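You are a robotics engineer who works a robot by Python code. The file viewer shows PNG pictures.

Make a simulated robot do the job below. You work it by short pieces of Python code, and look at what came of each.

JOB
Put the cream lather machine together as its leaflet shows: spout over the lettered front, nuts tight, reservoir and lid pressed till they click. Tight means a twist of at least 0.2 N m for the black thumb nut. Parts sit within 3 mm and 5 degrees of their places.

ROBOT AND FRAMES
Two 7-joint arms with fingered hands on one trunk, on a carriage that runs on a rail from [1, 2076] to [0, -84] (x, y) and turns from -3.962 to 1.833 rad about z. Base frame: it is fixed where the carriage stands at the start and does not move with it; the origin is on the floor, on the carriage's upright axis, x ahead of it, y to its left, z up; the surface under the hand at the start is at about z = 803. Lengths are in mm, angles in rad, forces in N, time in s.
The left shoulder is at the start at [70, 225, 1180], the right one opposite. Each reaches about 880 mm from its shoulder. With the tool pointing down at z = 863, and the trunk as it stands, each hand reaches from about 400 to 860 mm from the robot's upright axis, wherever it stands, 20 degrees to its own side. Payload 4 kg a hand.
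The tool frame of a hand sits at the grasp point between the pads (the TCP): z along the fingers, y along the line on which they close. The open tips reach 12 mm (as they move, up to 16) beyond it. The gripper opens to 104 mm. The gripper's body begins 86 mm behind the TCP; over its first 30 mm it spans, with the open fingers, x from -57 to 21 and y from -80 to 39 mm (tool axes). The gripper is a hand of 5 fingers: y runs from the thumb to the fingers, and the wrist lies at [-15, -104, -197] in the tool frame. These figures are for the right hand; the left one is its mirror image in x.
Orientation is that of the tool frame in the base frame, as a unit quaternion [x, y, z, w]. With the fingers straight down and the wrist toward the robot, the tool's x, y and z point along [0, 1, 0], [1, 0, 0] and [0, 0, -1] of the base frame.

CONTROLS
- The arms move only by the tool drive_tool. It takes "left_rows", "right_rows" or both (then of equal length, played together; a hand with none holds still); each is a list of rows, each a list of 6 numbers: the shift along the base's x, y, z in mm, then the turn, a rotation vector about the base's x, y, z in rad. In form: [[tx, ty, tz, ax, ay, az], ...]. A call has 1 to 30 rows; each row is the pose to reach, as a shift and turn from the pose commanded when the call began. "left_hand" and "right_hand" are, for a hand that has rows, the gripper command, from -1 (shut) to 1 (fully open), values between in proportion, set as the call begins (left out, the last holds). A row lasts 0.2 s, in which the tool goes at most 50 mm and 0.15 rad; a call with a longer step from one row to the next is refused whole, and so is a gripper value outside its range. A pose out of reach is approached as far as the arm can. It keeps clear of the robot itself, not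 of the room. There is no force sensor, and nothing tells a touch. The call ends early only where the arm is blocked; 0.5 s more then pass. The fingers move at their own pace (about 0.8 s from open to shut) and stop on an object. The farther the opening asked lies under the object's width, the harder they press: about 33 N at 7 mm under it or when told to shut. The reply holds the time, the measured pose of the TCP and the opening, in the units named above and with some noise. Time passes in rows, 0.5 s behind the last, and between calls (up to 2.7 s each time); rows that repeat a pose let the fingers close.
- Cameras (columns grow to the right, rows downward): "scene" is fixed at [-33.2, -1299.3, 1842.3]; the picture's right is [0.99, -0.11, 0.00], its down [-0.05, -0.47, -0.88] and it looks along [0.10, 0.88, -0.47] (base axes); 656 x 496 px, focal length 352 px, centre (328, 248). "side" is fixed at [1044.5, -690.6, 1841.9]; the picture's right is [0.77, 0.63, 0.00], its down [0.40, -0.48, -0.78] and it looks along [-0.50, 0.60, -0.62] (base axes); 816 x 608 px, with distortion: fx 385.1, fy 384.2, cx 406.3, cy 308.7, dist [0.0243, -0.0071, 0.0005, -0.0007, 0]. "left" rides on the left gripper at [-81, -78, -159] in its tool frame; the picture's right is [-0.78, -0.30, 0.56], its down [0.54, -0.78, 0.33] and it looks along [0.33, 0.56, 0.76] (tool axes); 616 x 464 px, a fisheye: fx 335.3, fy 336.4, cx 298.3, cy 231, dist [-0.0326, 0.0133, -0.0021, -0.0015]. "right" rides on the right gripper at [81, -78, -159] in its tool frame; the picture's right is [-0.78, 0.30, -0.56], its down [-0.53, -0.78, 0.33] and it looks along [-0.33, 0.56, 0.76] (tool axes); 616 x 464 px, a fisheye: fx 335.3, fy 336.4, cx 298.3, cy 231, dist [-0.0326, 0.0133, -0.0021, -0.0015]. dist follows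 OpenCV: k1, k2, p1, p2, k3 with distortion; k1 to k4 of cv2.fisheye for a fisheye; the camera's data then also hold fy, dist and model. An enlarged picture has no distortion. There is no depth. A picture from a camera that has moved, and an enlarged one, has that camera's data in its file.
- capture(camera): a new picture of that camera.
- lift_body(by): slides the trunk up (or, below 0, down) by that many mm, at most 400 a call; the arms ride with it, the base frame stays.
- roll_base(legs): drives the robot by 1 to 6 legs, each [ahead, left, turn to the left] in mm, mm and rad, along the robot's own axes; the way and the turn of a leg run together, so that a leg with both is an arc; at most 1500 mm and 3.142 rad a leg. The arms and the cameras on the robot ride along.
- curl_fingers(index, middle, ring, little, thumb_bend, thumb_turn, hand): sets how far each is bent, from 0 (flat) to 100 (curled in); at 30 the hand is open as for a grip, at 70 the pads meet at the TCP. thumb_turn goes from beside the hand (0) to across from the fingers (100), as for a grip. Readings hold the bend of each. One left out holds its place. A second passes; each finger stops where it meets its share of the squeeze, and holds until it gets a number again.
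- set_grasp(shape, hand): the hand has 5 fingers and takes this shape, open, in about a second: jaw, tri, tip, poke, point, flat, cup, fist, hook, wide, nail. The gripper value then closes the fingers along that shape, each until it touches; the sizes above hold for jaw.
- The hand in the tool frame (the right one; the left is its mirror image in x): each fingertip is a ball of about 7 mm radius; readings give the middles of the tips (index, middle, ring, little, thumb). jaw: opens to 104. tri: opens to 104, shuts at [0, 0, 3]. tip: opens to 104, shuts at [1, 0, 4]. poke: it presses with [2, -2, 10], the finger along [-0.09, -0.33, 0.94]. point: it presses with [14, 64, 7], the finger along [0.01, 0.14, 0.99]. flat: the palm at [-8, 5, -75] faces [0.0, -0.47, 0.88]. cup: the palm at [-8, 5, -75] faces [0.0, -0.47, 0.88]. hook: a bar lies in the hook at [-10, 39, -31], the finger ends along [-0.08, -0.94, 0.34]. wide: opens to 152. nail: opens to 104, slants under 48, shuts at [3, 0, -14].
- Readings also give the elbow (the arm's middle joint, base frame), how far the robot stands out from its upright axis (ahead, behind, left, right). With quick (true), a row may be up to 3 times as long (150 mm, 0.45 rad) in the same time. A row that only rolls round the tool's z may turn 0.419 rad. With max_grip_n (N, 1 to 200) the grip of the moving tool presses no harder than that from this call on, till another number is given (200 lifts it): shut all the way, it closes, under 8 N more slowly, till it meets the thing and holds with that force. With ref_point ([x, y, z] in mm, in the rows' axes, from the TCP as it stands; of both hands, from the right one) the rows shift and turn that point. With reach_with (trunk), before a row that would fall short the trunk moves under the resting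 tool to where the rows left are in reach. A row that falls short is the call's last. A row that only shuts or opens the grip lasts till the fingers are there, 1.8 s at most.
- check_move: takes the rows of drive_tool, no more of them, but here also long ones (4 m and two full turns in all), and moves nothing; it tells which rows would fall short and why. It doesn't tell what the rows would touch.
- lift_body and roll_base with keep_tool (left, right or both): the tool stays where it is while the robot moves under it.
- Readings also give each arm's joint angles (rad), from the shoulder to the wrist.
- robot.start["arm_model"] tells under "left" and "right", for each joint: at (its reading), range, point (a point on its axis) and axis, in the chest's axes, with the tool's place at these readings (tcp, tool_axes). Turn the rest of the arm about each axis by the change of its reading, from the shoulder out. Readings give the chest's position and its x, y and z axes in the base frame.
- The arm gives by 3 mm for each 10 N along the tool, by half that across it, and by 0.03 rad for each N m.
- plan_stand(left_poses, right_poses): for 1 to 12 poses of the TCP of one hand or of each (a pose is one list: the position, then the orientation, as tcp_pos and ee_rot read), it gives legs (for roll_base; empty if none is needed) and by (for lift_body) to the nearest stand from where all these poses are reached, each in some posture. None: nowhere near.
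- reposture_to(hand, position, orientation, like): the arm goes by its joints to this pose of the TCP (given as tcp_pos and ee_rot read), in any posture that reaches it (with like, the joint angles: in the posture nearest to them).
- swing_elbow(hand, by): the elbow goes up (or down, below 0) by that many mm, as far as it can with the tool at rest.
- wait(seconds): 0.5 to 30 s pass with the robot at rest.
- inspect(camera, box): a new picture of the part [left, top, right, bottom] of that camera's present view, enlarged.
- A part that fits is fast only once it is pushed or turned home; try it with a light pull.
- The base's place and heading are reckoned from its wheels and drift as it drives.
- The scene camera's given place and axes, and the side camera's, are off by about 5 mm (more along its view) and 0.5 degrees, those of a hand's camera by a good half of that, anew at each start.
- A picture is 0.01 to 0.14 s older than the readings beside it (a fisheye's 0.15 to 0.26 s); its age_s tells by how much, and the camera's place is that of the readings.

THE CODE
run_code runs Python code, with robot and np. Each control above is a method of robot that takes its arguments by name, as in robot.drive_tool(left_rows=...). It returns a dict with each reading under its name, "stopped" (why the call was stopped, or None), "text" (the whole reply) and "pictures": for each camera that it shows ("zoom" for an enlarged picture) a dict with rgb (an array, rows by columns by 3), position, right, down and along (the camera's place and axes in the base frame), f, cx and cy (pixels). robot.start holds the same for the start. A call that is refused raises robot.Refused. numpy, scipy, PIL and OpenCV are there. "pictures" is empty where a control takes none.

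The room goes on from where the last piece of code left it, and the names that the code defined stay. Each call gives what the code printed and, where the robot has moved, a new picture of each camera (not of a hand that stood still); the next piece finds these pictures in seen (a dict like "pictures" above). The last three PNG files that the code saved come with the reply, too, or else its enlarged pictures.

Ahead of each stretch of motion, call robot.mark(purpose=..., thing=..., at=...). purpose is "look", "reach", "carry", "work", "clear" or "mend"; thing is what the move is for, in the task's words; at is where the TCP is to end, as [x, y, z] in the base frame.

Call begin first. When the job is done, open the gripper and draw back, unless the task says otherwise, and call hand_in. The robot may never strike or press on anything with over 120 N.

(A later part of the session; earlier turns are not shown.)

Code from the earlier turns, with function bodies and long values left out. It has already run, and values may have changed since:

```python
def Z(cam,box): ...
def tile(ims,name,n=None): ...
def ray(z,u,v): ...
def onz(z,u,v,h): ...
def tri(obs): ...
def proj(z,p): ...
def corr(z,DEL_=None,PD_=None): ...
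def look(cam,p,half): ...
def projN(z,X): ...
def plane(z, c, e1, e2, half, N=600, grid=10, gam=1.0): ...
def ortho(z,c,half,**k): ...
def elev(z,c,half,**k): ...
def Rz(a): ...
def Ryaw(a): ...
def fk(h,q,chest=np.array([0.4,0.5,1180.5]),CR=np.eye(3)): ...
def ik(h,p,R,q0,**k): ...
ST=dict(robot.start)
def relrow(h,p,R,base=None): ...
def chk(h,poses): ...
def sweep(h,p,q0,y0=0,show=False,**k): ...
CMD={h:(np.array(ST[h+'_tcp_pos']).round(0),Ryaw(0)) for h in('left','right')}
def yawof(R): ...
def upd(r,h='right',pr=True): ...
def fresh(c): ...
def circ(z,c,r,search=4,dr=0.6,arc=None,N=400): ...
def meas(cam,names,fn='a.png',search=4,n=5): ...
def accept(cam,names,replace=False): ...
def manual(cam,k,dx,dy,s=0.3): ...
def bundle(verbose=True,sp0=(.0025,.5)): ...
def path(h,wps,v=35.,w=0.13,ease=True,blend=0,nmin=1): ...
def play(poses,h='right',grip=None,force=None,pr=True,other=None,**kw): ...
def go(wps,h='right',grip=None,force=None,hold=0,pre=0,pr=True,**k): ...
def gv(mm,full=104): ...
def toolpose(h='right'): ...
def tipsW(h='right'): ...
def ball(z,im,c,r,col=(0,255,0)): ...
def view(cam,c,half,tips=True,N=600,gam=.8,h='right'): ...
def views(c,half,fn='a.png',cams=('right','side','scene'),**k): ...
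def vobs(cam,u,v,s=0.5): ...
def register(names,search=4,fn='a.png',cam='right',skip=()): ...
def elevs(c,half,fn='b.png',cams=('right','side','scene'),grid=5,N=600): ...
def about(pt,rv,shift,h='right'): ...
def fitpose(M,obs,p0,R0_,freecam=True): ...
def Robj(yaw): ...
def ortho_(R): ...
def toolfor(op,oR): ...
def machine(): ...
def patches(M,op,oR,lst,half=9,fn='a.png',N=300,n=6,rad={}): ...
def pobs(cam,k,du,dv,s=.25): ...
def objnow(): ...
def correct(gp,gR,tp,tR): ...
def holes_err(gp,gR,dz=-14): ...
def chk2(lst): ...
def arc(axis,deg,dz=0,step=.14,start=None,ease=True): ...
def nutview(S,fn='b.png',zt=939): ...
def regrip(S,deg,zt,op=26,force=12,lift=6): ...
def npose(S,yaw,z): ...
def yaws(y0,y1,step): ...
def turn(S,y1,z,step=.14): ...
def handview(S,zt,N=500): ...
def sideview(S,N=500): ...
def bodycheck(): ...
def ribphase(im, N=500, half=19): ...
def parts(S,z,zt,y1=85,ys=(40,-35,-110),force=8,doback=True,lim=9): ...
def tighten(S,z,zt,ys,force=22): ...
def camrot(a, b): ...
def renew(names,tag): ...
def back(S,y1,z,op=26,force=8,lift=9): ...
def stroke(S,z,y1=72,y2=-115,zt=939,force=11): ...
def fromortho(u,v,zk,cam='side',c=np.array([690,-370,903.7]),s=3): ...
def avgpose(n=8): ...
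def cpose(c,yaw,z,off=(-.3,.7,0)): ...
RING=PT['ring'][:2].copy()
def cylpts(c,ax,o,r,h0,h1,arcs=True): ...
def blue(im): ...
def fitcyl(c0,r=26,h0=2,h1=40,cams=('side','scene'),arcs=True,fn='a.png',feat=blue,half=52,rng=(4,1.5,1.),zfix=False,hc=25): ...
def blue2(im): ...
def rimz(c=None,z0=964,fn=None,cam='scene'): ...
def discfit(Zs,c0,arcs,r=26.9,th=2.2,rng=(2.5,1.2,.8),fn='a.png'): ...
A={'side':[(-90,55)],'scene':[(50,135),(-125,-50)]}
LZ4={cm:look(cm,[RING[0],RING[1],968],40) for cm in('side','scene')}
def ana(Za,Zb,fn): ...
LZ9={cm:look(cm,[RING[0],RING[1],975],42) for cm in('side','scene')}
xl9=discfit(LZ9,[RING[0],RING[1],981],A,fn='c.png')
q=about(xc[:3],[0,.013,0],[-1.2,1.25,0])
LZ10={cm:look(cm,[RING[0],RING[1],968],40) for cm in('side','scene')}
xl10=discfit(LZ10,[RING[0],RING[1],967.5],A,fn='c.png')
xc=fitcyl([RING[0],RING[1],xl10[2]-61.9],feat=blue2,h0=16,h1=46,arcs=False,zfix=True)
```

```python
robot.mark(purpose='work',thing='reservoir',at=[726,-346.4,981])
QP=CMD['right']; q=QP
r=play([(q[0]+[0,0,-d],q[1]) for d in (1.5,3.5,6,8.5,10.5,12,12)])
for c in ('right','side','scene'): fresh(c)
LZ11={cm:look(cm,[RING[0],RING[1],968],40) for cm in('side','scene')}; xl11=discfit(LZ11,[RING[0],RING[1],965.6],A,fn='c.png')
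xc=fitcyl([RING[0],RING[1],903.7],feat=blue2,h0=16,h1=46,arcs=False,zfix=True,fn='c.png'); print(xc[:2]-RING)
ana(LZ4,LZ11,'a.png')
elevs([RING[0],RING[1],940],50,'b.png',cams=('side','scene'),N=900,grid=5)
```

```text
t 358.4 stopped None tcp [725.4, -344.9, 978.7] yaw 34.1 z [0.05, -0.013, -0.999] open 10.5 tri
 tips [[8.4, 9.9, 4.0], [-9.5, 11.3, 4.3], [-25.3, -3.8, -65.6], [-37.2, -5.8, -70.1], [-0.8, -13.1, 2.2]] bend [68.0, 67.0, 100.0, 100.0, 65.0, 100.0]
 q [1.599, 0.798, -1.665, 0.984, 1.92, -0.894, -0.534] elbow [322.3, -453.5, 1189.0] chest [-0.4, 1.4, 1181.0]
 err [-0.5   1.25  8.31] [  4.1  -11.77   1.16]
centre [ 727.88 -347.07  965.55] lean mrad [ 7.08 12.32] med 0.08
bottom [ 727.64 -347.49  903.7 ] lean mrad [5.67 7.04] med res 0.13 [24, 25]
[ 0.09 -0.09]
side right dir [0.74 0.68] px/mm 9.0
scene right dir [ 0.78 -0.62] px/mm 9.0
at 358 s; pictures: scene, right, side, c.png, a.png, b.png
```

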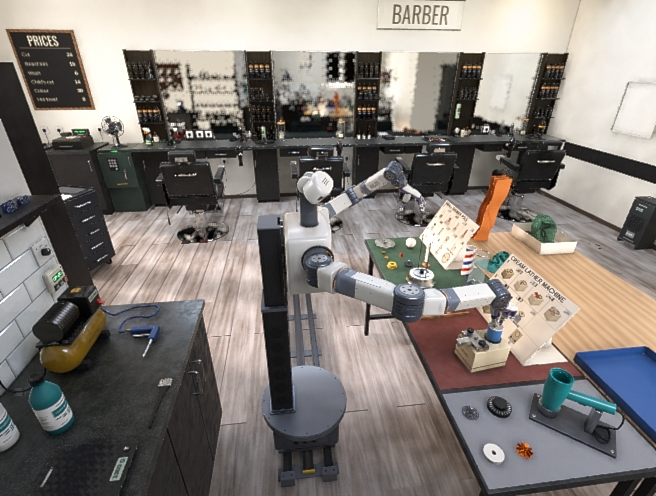

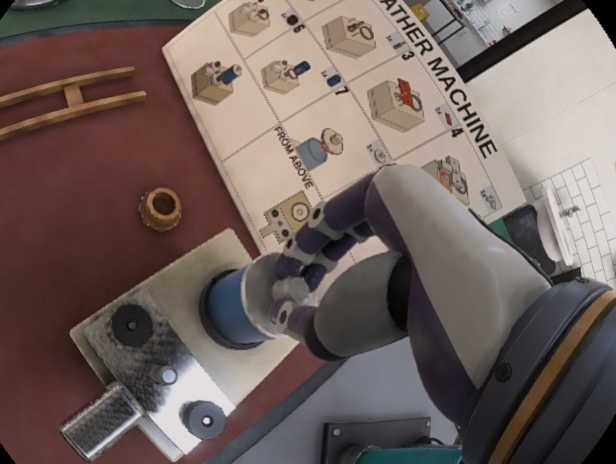

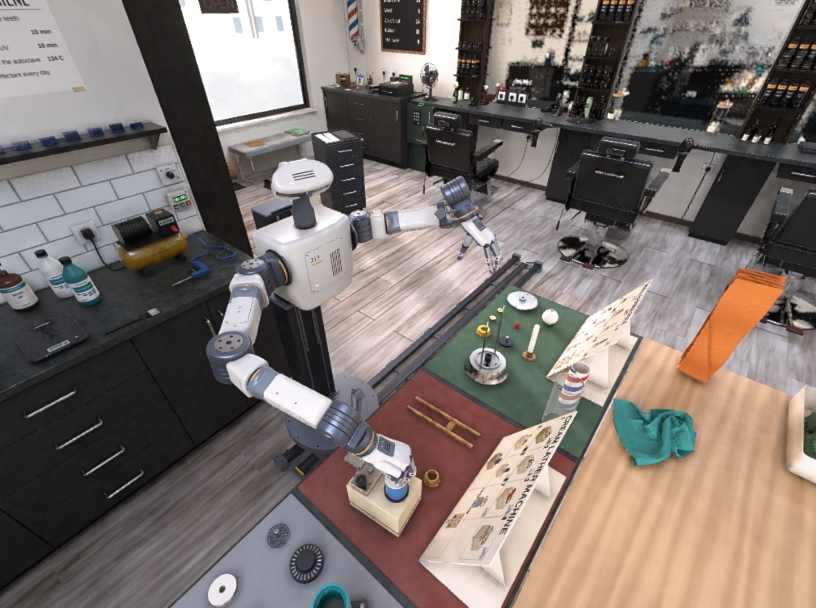

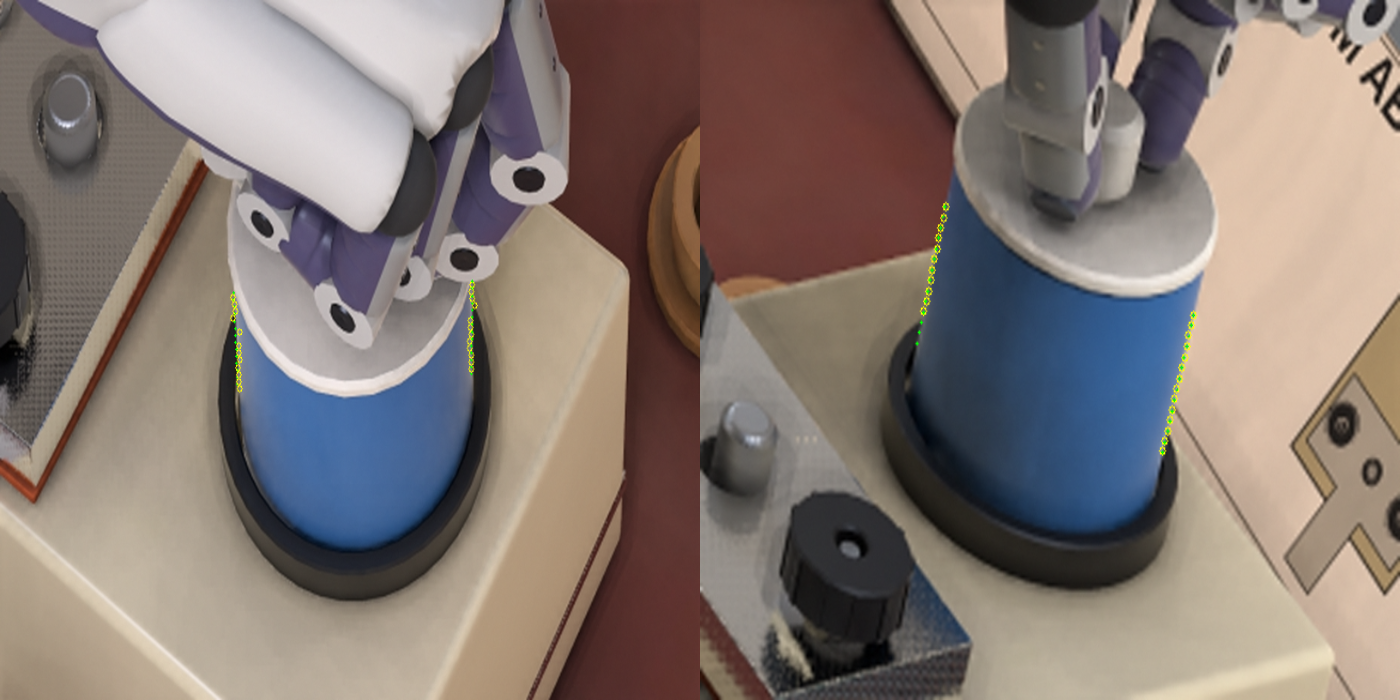

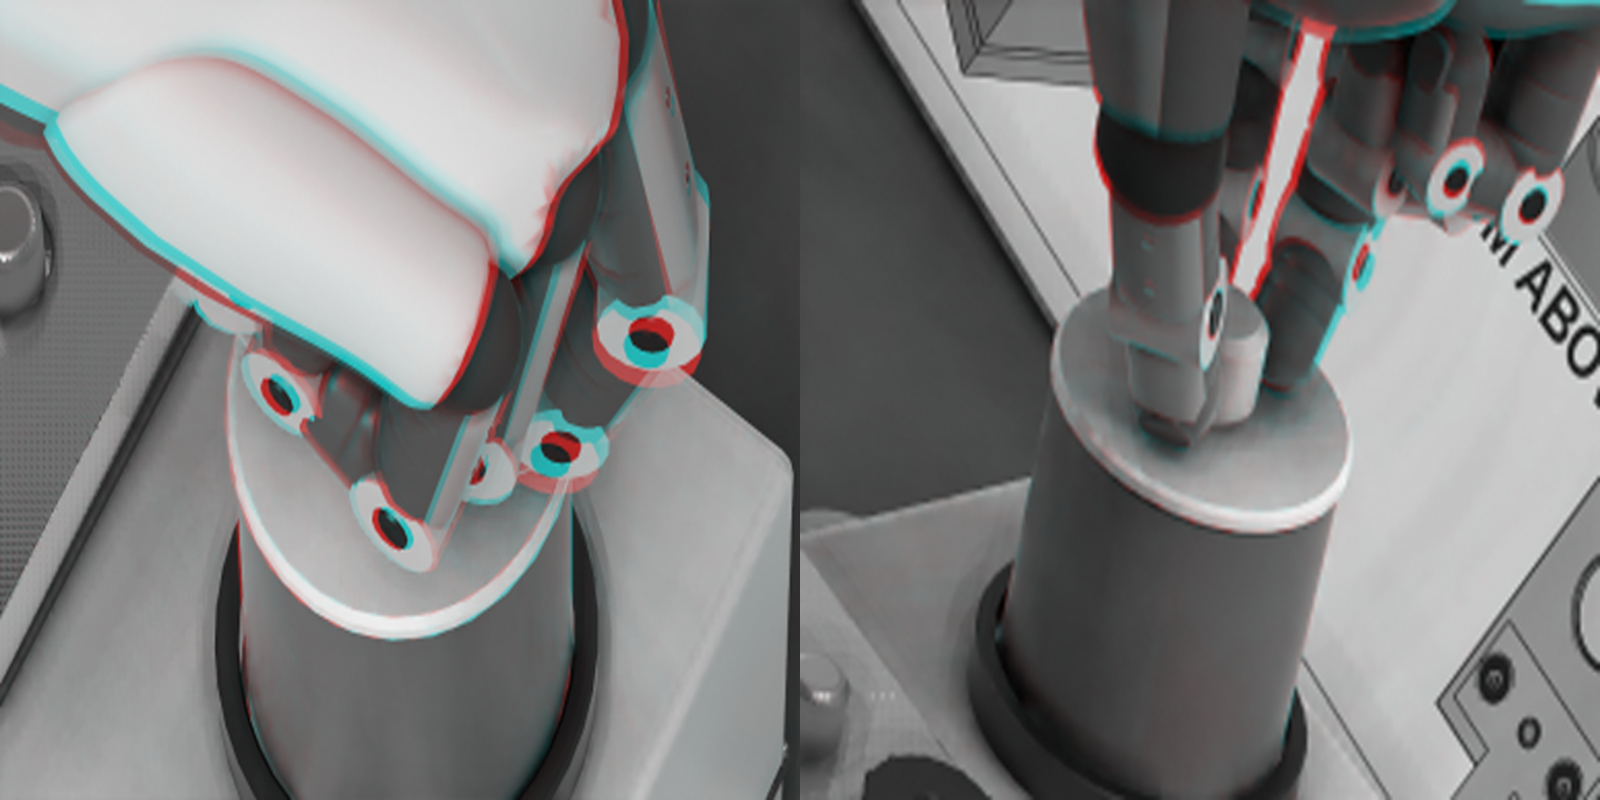

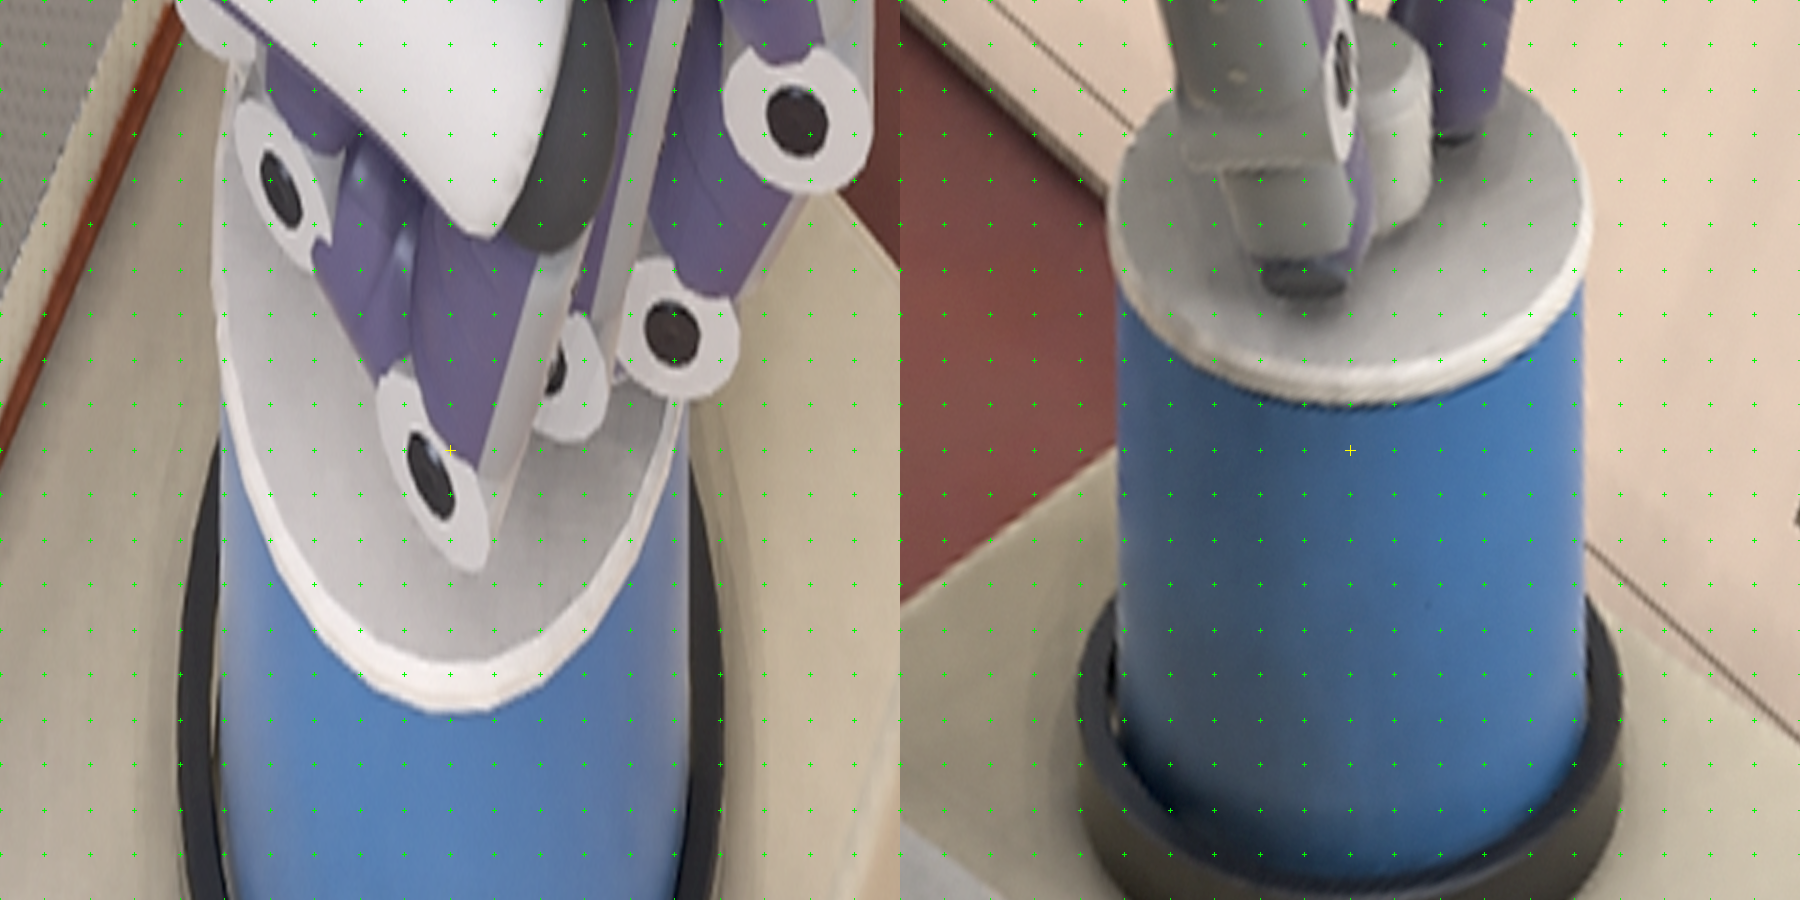

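```python
robot.mark(purpose='work',thing='reservoir',at=[726,-346.4,979])
q=QP
r=play([(q[0]+[0,0,-d],q[1]) for d in (14,16,18,19.5,19.5)])
for c in ('right','side','scene'): fresh(c)
LZ12={cm:look(cm,[RING[0],RING[1],968],40) for cm in('side','scene')}; xl12=discfit(LZ12,[RING[0],RING[1],965.6],A,fn='c.png')
ana(LZ4,LZ12,'a.png'); ana(LZ11,LZ12,'c.png')
elevs([RING[0],RING[1],940],50,'b.png',cams=('side','scene'),N=900,grid=5)
```

```text
t 359.7 stopped None tcp [725.3, -345.2, 978.2] yaw 33.8 z [0.052, -0.017, -0.998] open 10.6 tri
 tips [[9.4, 9.6, 4.0], [-9.3, 11.8, 3.4], [-25.3, -3.8, -65.6], [-37.2, -5.8, -70.1], [0.2, -13.0, 2.1]] bend [68.0, 67.0, 100.0, 100.0, 65.0, 100.0]
 q [1.595, 0.792, -1.663, 0.977, 1.913, -0.892, -0.527] elbow [321.4, -450.8, 1187.5] chest [-3.6, 0.5, 1182.0]
 err [-0.6   0.95 15.31] [  0.55 -14.4   -3.36]
centre [ 727.87 -347.02  965.47] lean mrad [ 5.52 14.37] med 0.08
side right dir [0.74 0.68] px/mm 9.0
scene right dir [ 0.78 -0.62] px/mm 9.0
at 360 s; pictures: scene, side, a.png, c.png, b.png
```

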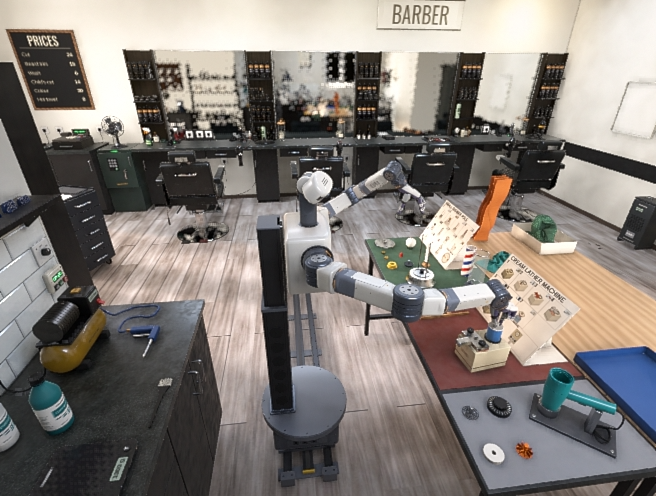

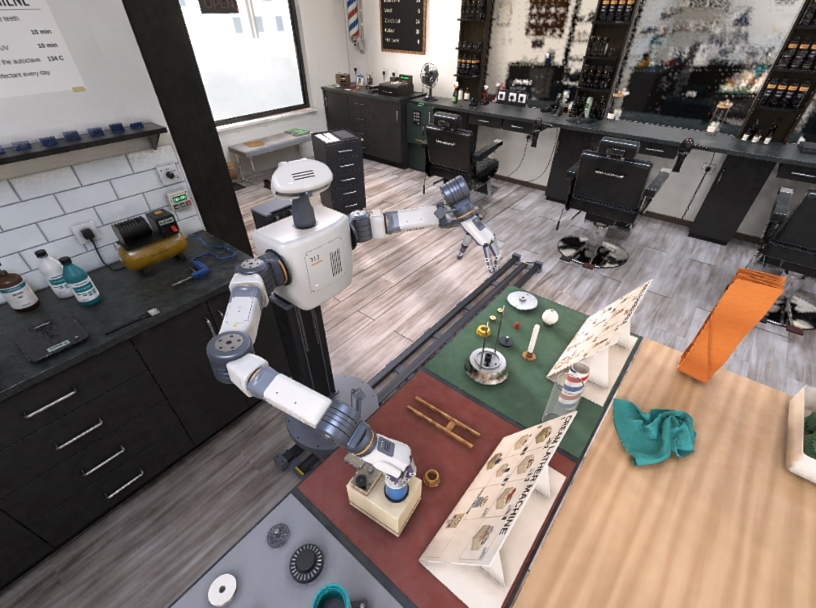

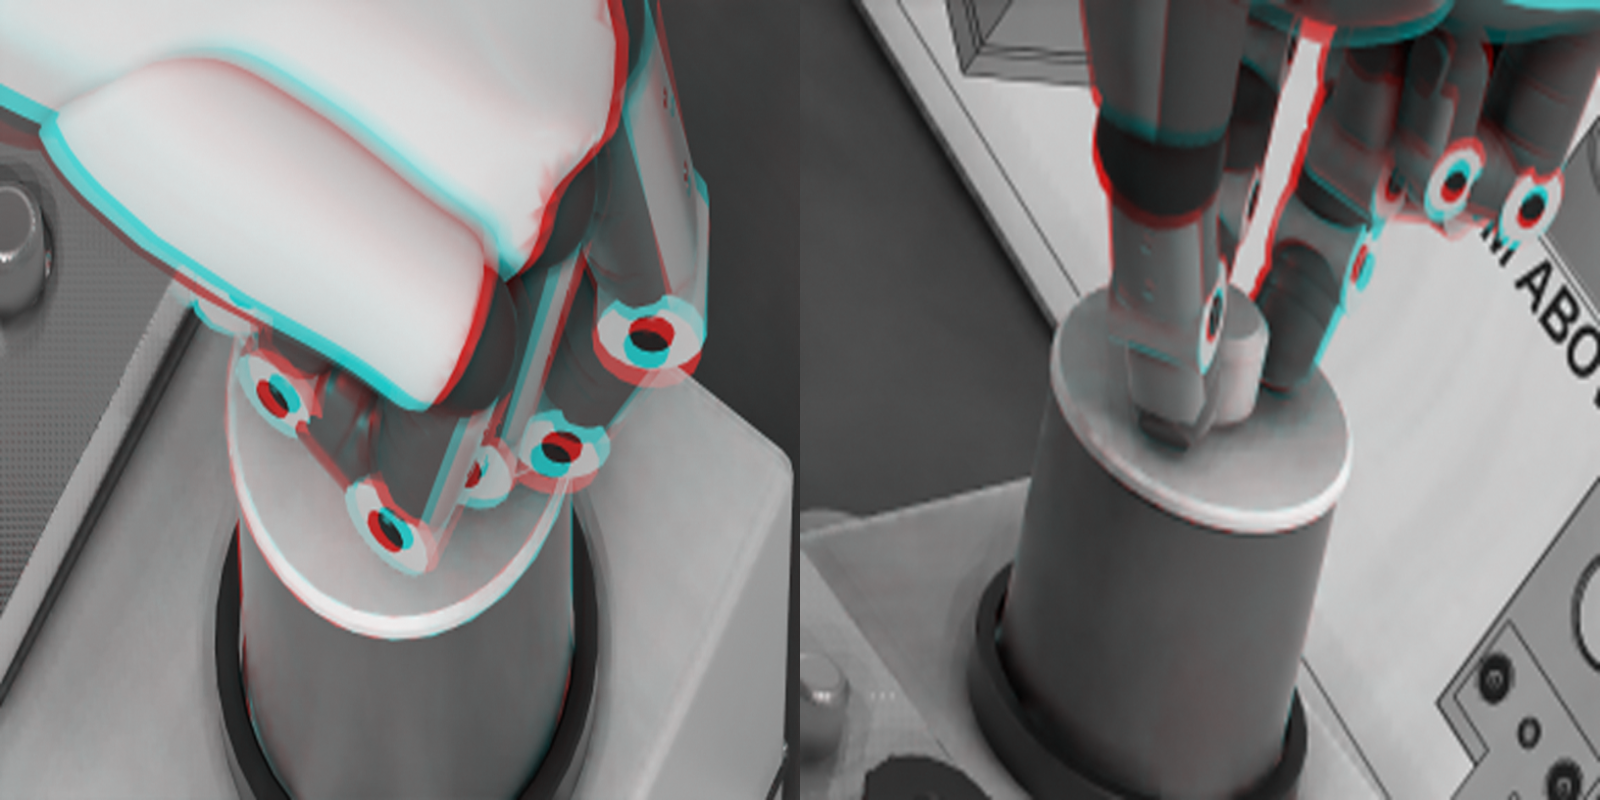

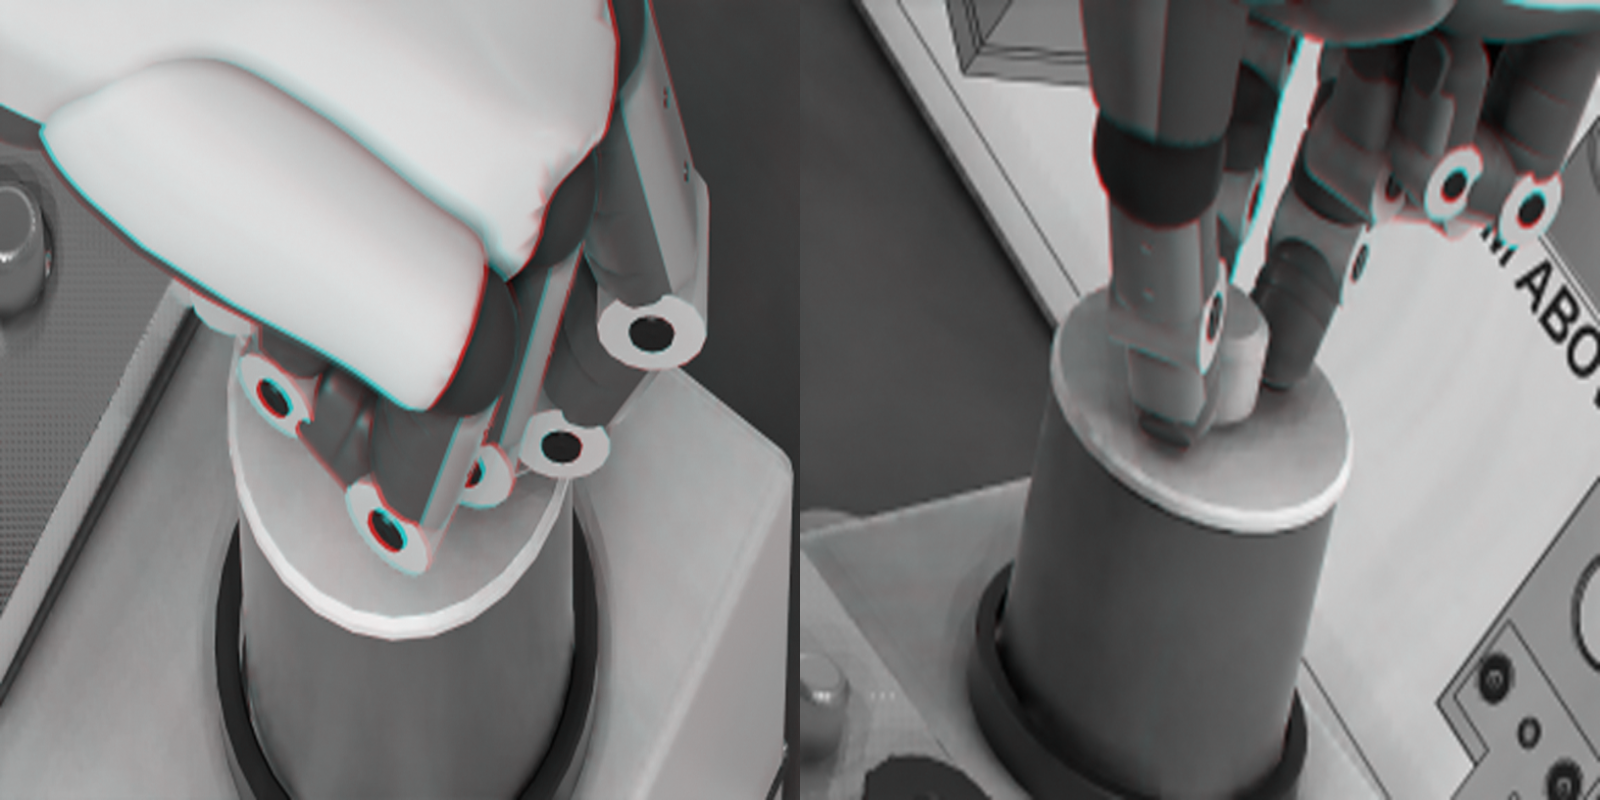

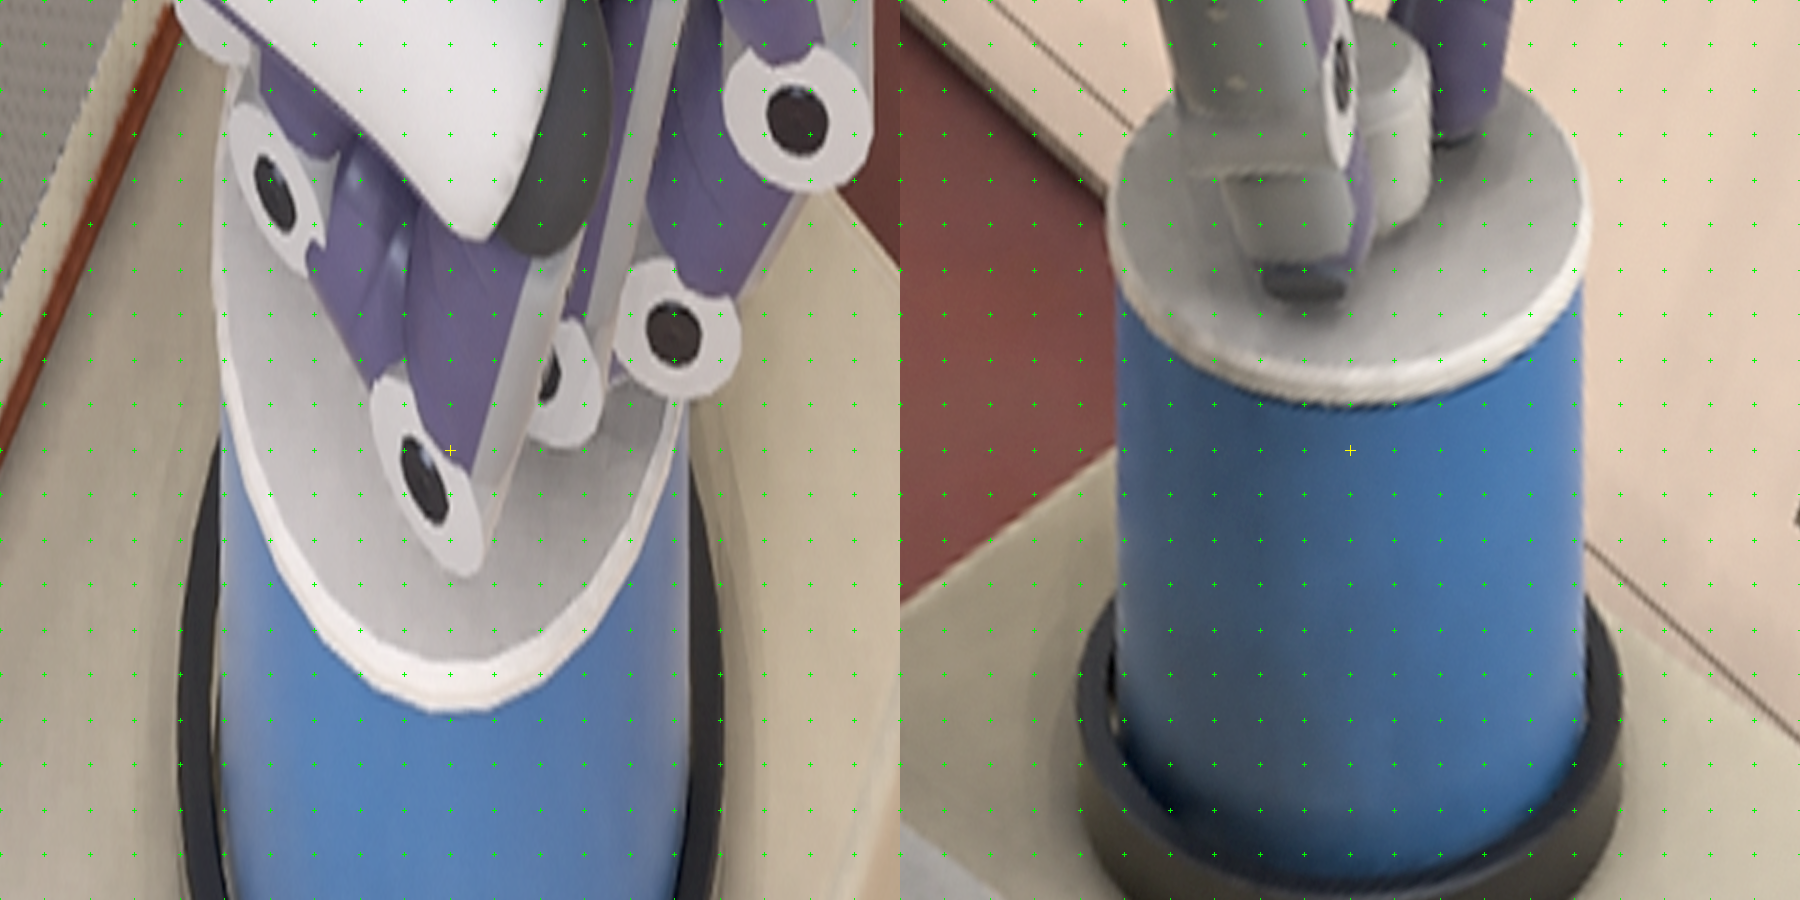

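```python
robot.mark(purpose='work',thing='reservoir',at=[726,-346.4,984])
q=QP
r=play([(q[0]+[0,0,-d],q[1]) for d in (15,11,8,5.5,3.5,1.5,0,-1.5,-1.5)],grip=-1,force=3)
for c in ('right','side','scene'): fresh(c)
LZ13={cm:look(cm,[RING[0],RING[1],968],40) for cm in('side','scene')}; xl13=discfit(LZ13,[RING[0],RING[1],966.5],A,fn='c.png')
ana(LZ12,LZ13,'a.png')
views([RING[0],RING[1],975],32,'b.png',tips=False)
```

```text
t 361.5 stopped None tcp [725.8, -347.0, 984.6] yaw 34.1 z [0.036, -0.017, -0.999] open 10.6 tri
 tips [[9.5, 10.8, 3.5], [-9.7, 13.0, 3.9], [-25.1, -5.1, -61.9], [-36.8, -7.4, -67.0], [0.0, -13.3, 3.3]] bend [66.0, 66.0, 99.0, 100.0, 65.0, 100.0]
 q [1.609, 0.794, -1.658, 0.986, 1.902, -0.92, -0.515] elbow [323.1, -455.5, 1189.7] chest [0.1, -0.8, 1182.9]
 err [-0.1  -0.85  0.71] [-0.03  1.75  0.97]
centre [ 726.87 -346.74  968.52] lean mrad [ 4.64 17.16] med 0.09
at 362 s; pictures: scene, right, left, side, c.png, a.png, b.png
```

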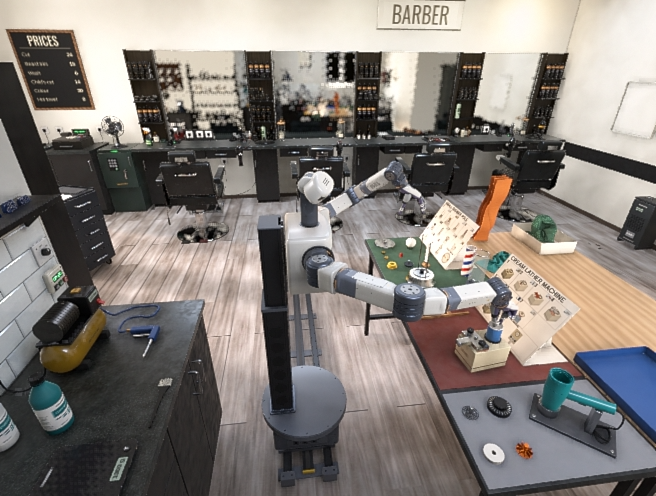

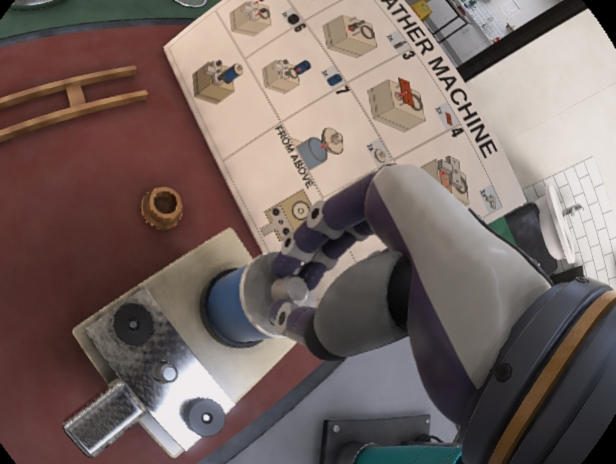

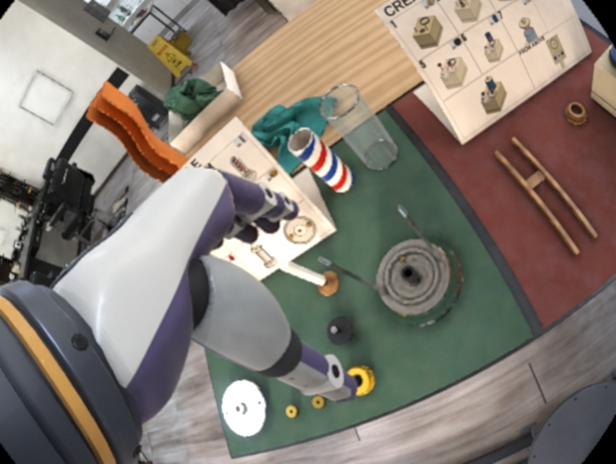

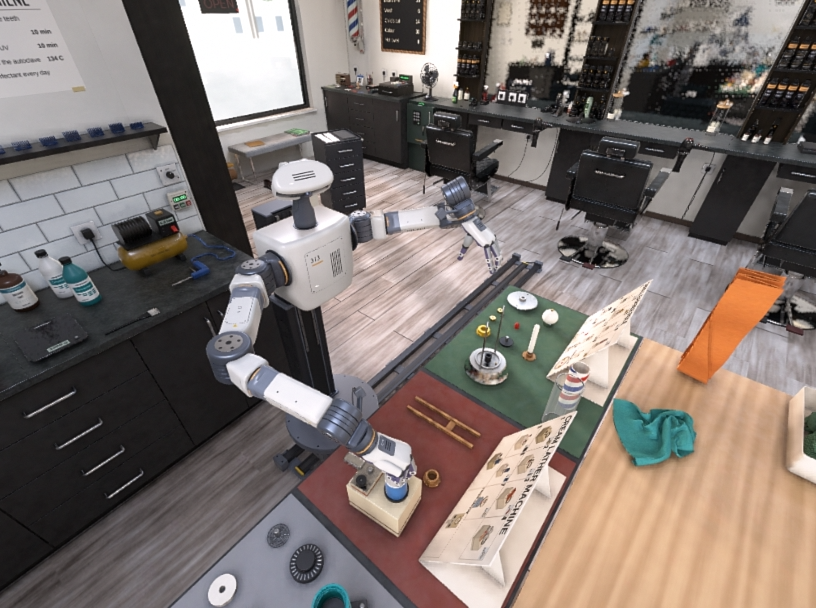

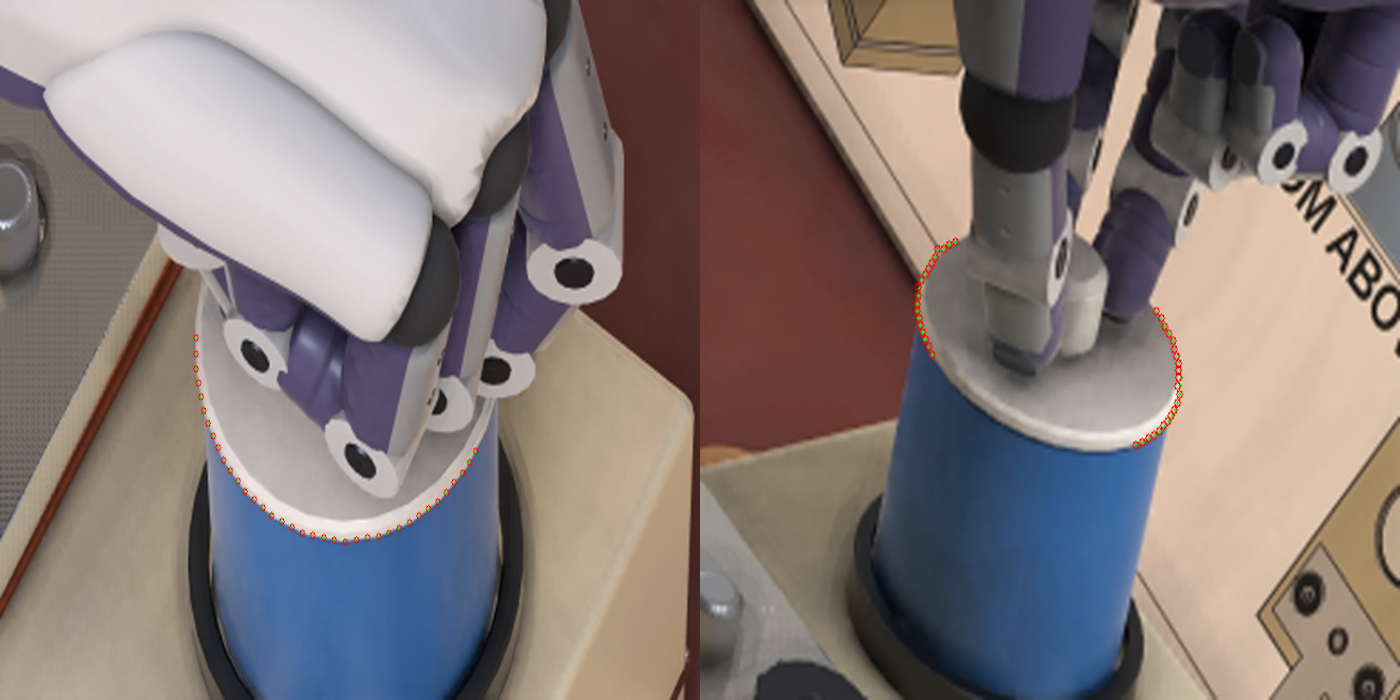

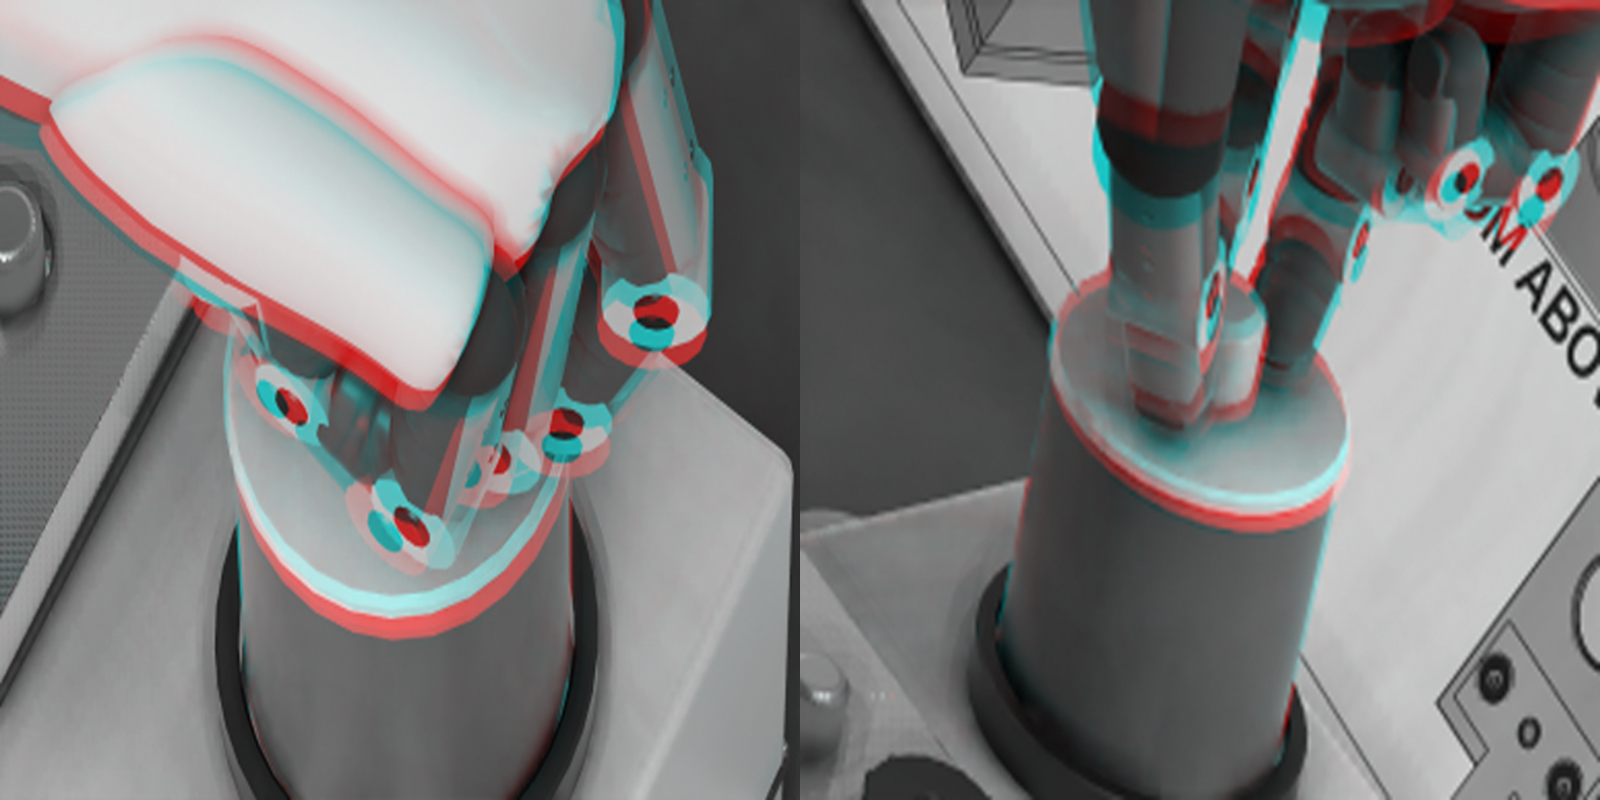

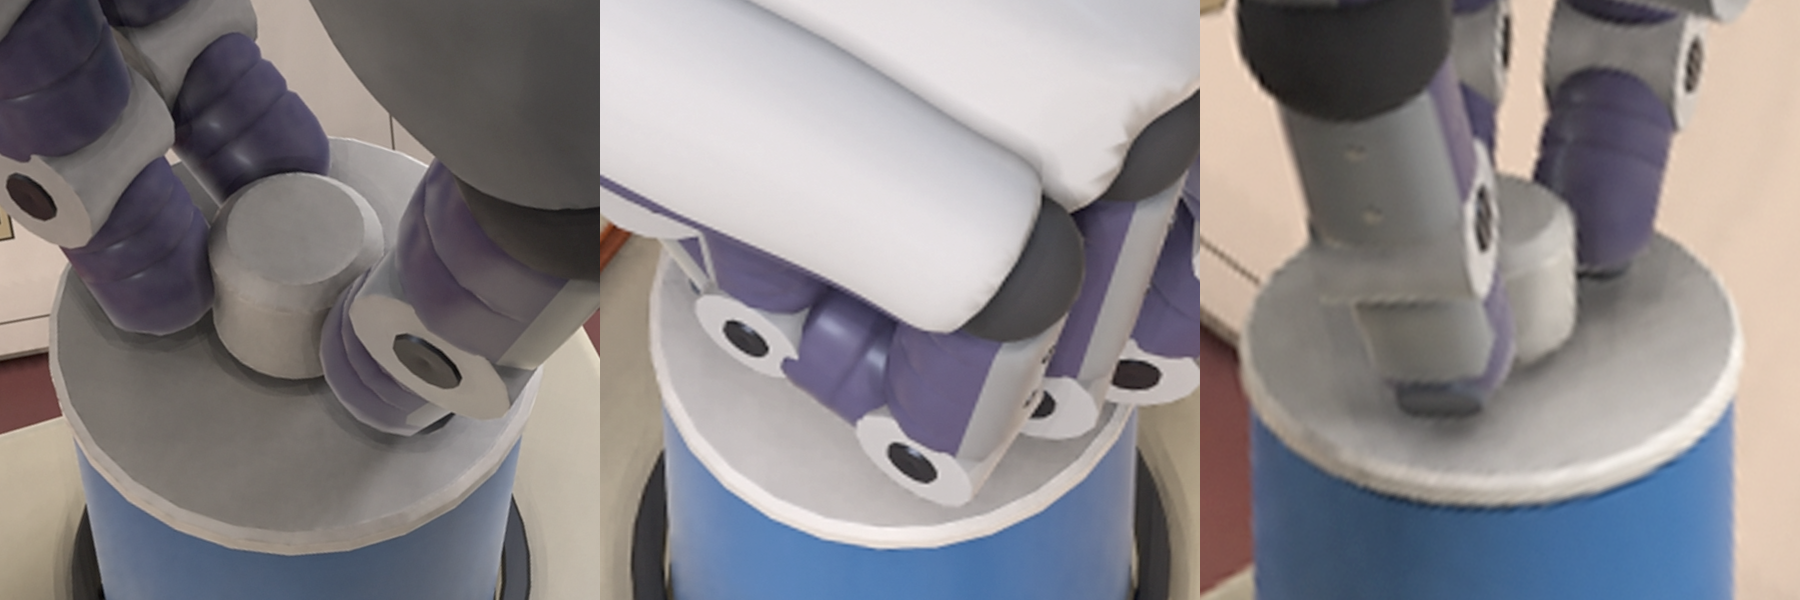

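```python
robot.mark(purpose='mend',thing='reservoir',at=[727.2,-347.6,949])
q=QP
play([(q[0]+[0,0,-d],q[1]) for d in (.5,2.2)],pr=False)
play([CMD['right']],grip=gv(76),force=28,pr=False); print(ST['right_opening'],ST['right_tcp_pos'])
pb_=np.array([727.0,-347.4,947.5])
r=go([(pb_,36)],v=14,hold=1)
for c in ('right','side','scene'): fresh(c)
views([RING[0],RING[1],955],55,'b.png')
```

```text
76.5 [726.4, -345.9, 980.2]
t 364.8 stopped None tcp [725.9, -347.2, 948.0] yaw 36.2 z [0.0, 0.0, -1.0] open 77.0 tri
 tips [[9.0, 44.7, 3.7], [-8.4, 45.1, 4.1], [-25.0, -7.1, -55.3], [-36.0, -8.8, -62.6], [0.5, -46.5, 2.8]] bend [40.0, 41.0, 95.0, 96.0, 41.0, 99.0]
 q [1.55, 0.749, -1.66, 0.876, 1.997, -0.932, -0.644] elbow [334.0, -440.2, 1173.1] chest [0.4, -0.3, 1181.1]
 err [-1.1  0.2  0.5] [-0.   -0.    2.67]
at 365 s; pictures: scene, right, side, b.png
```

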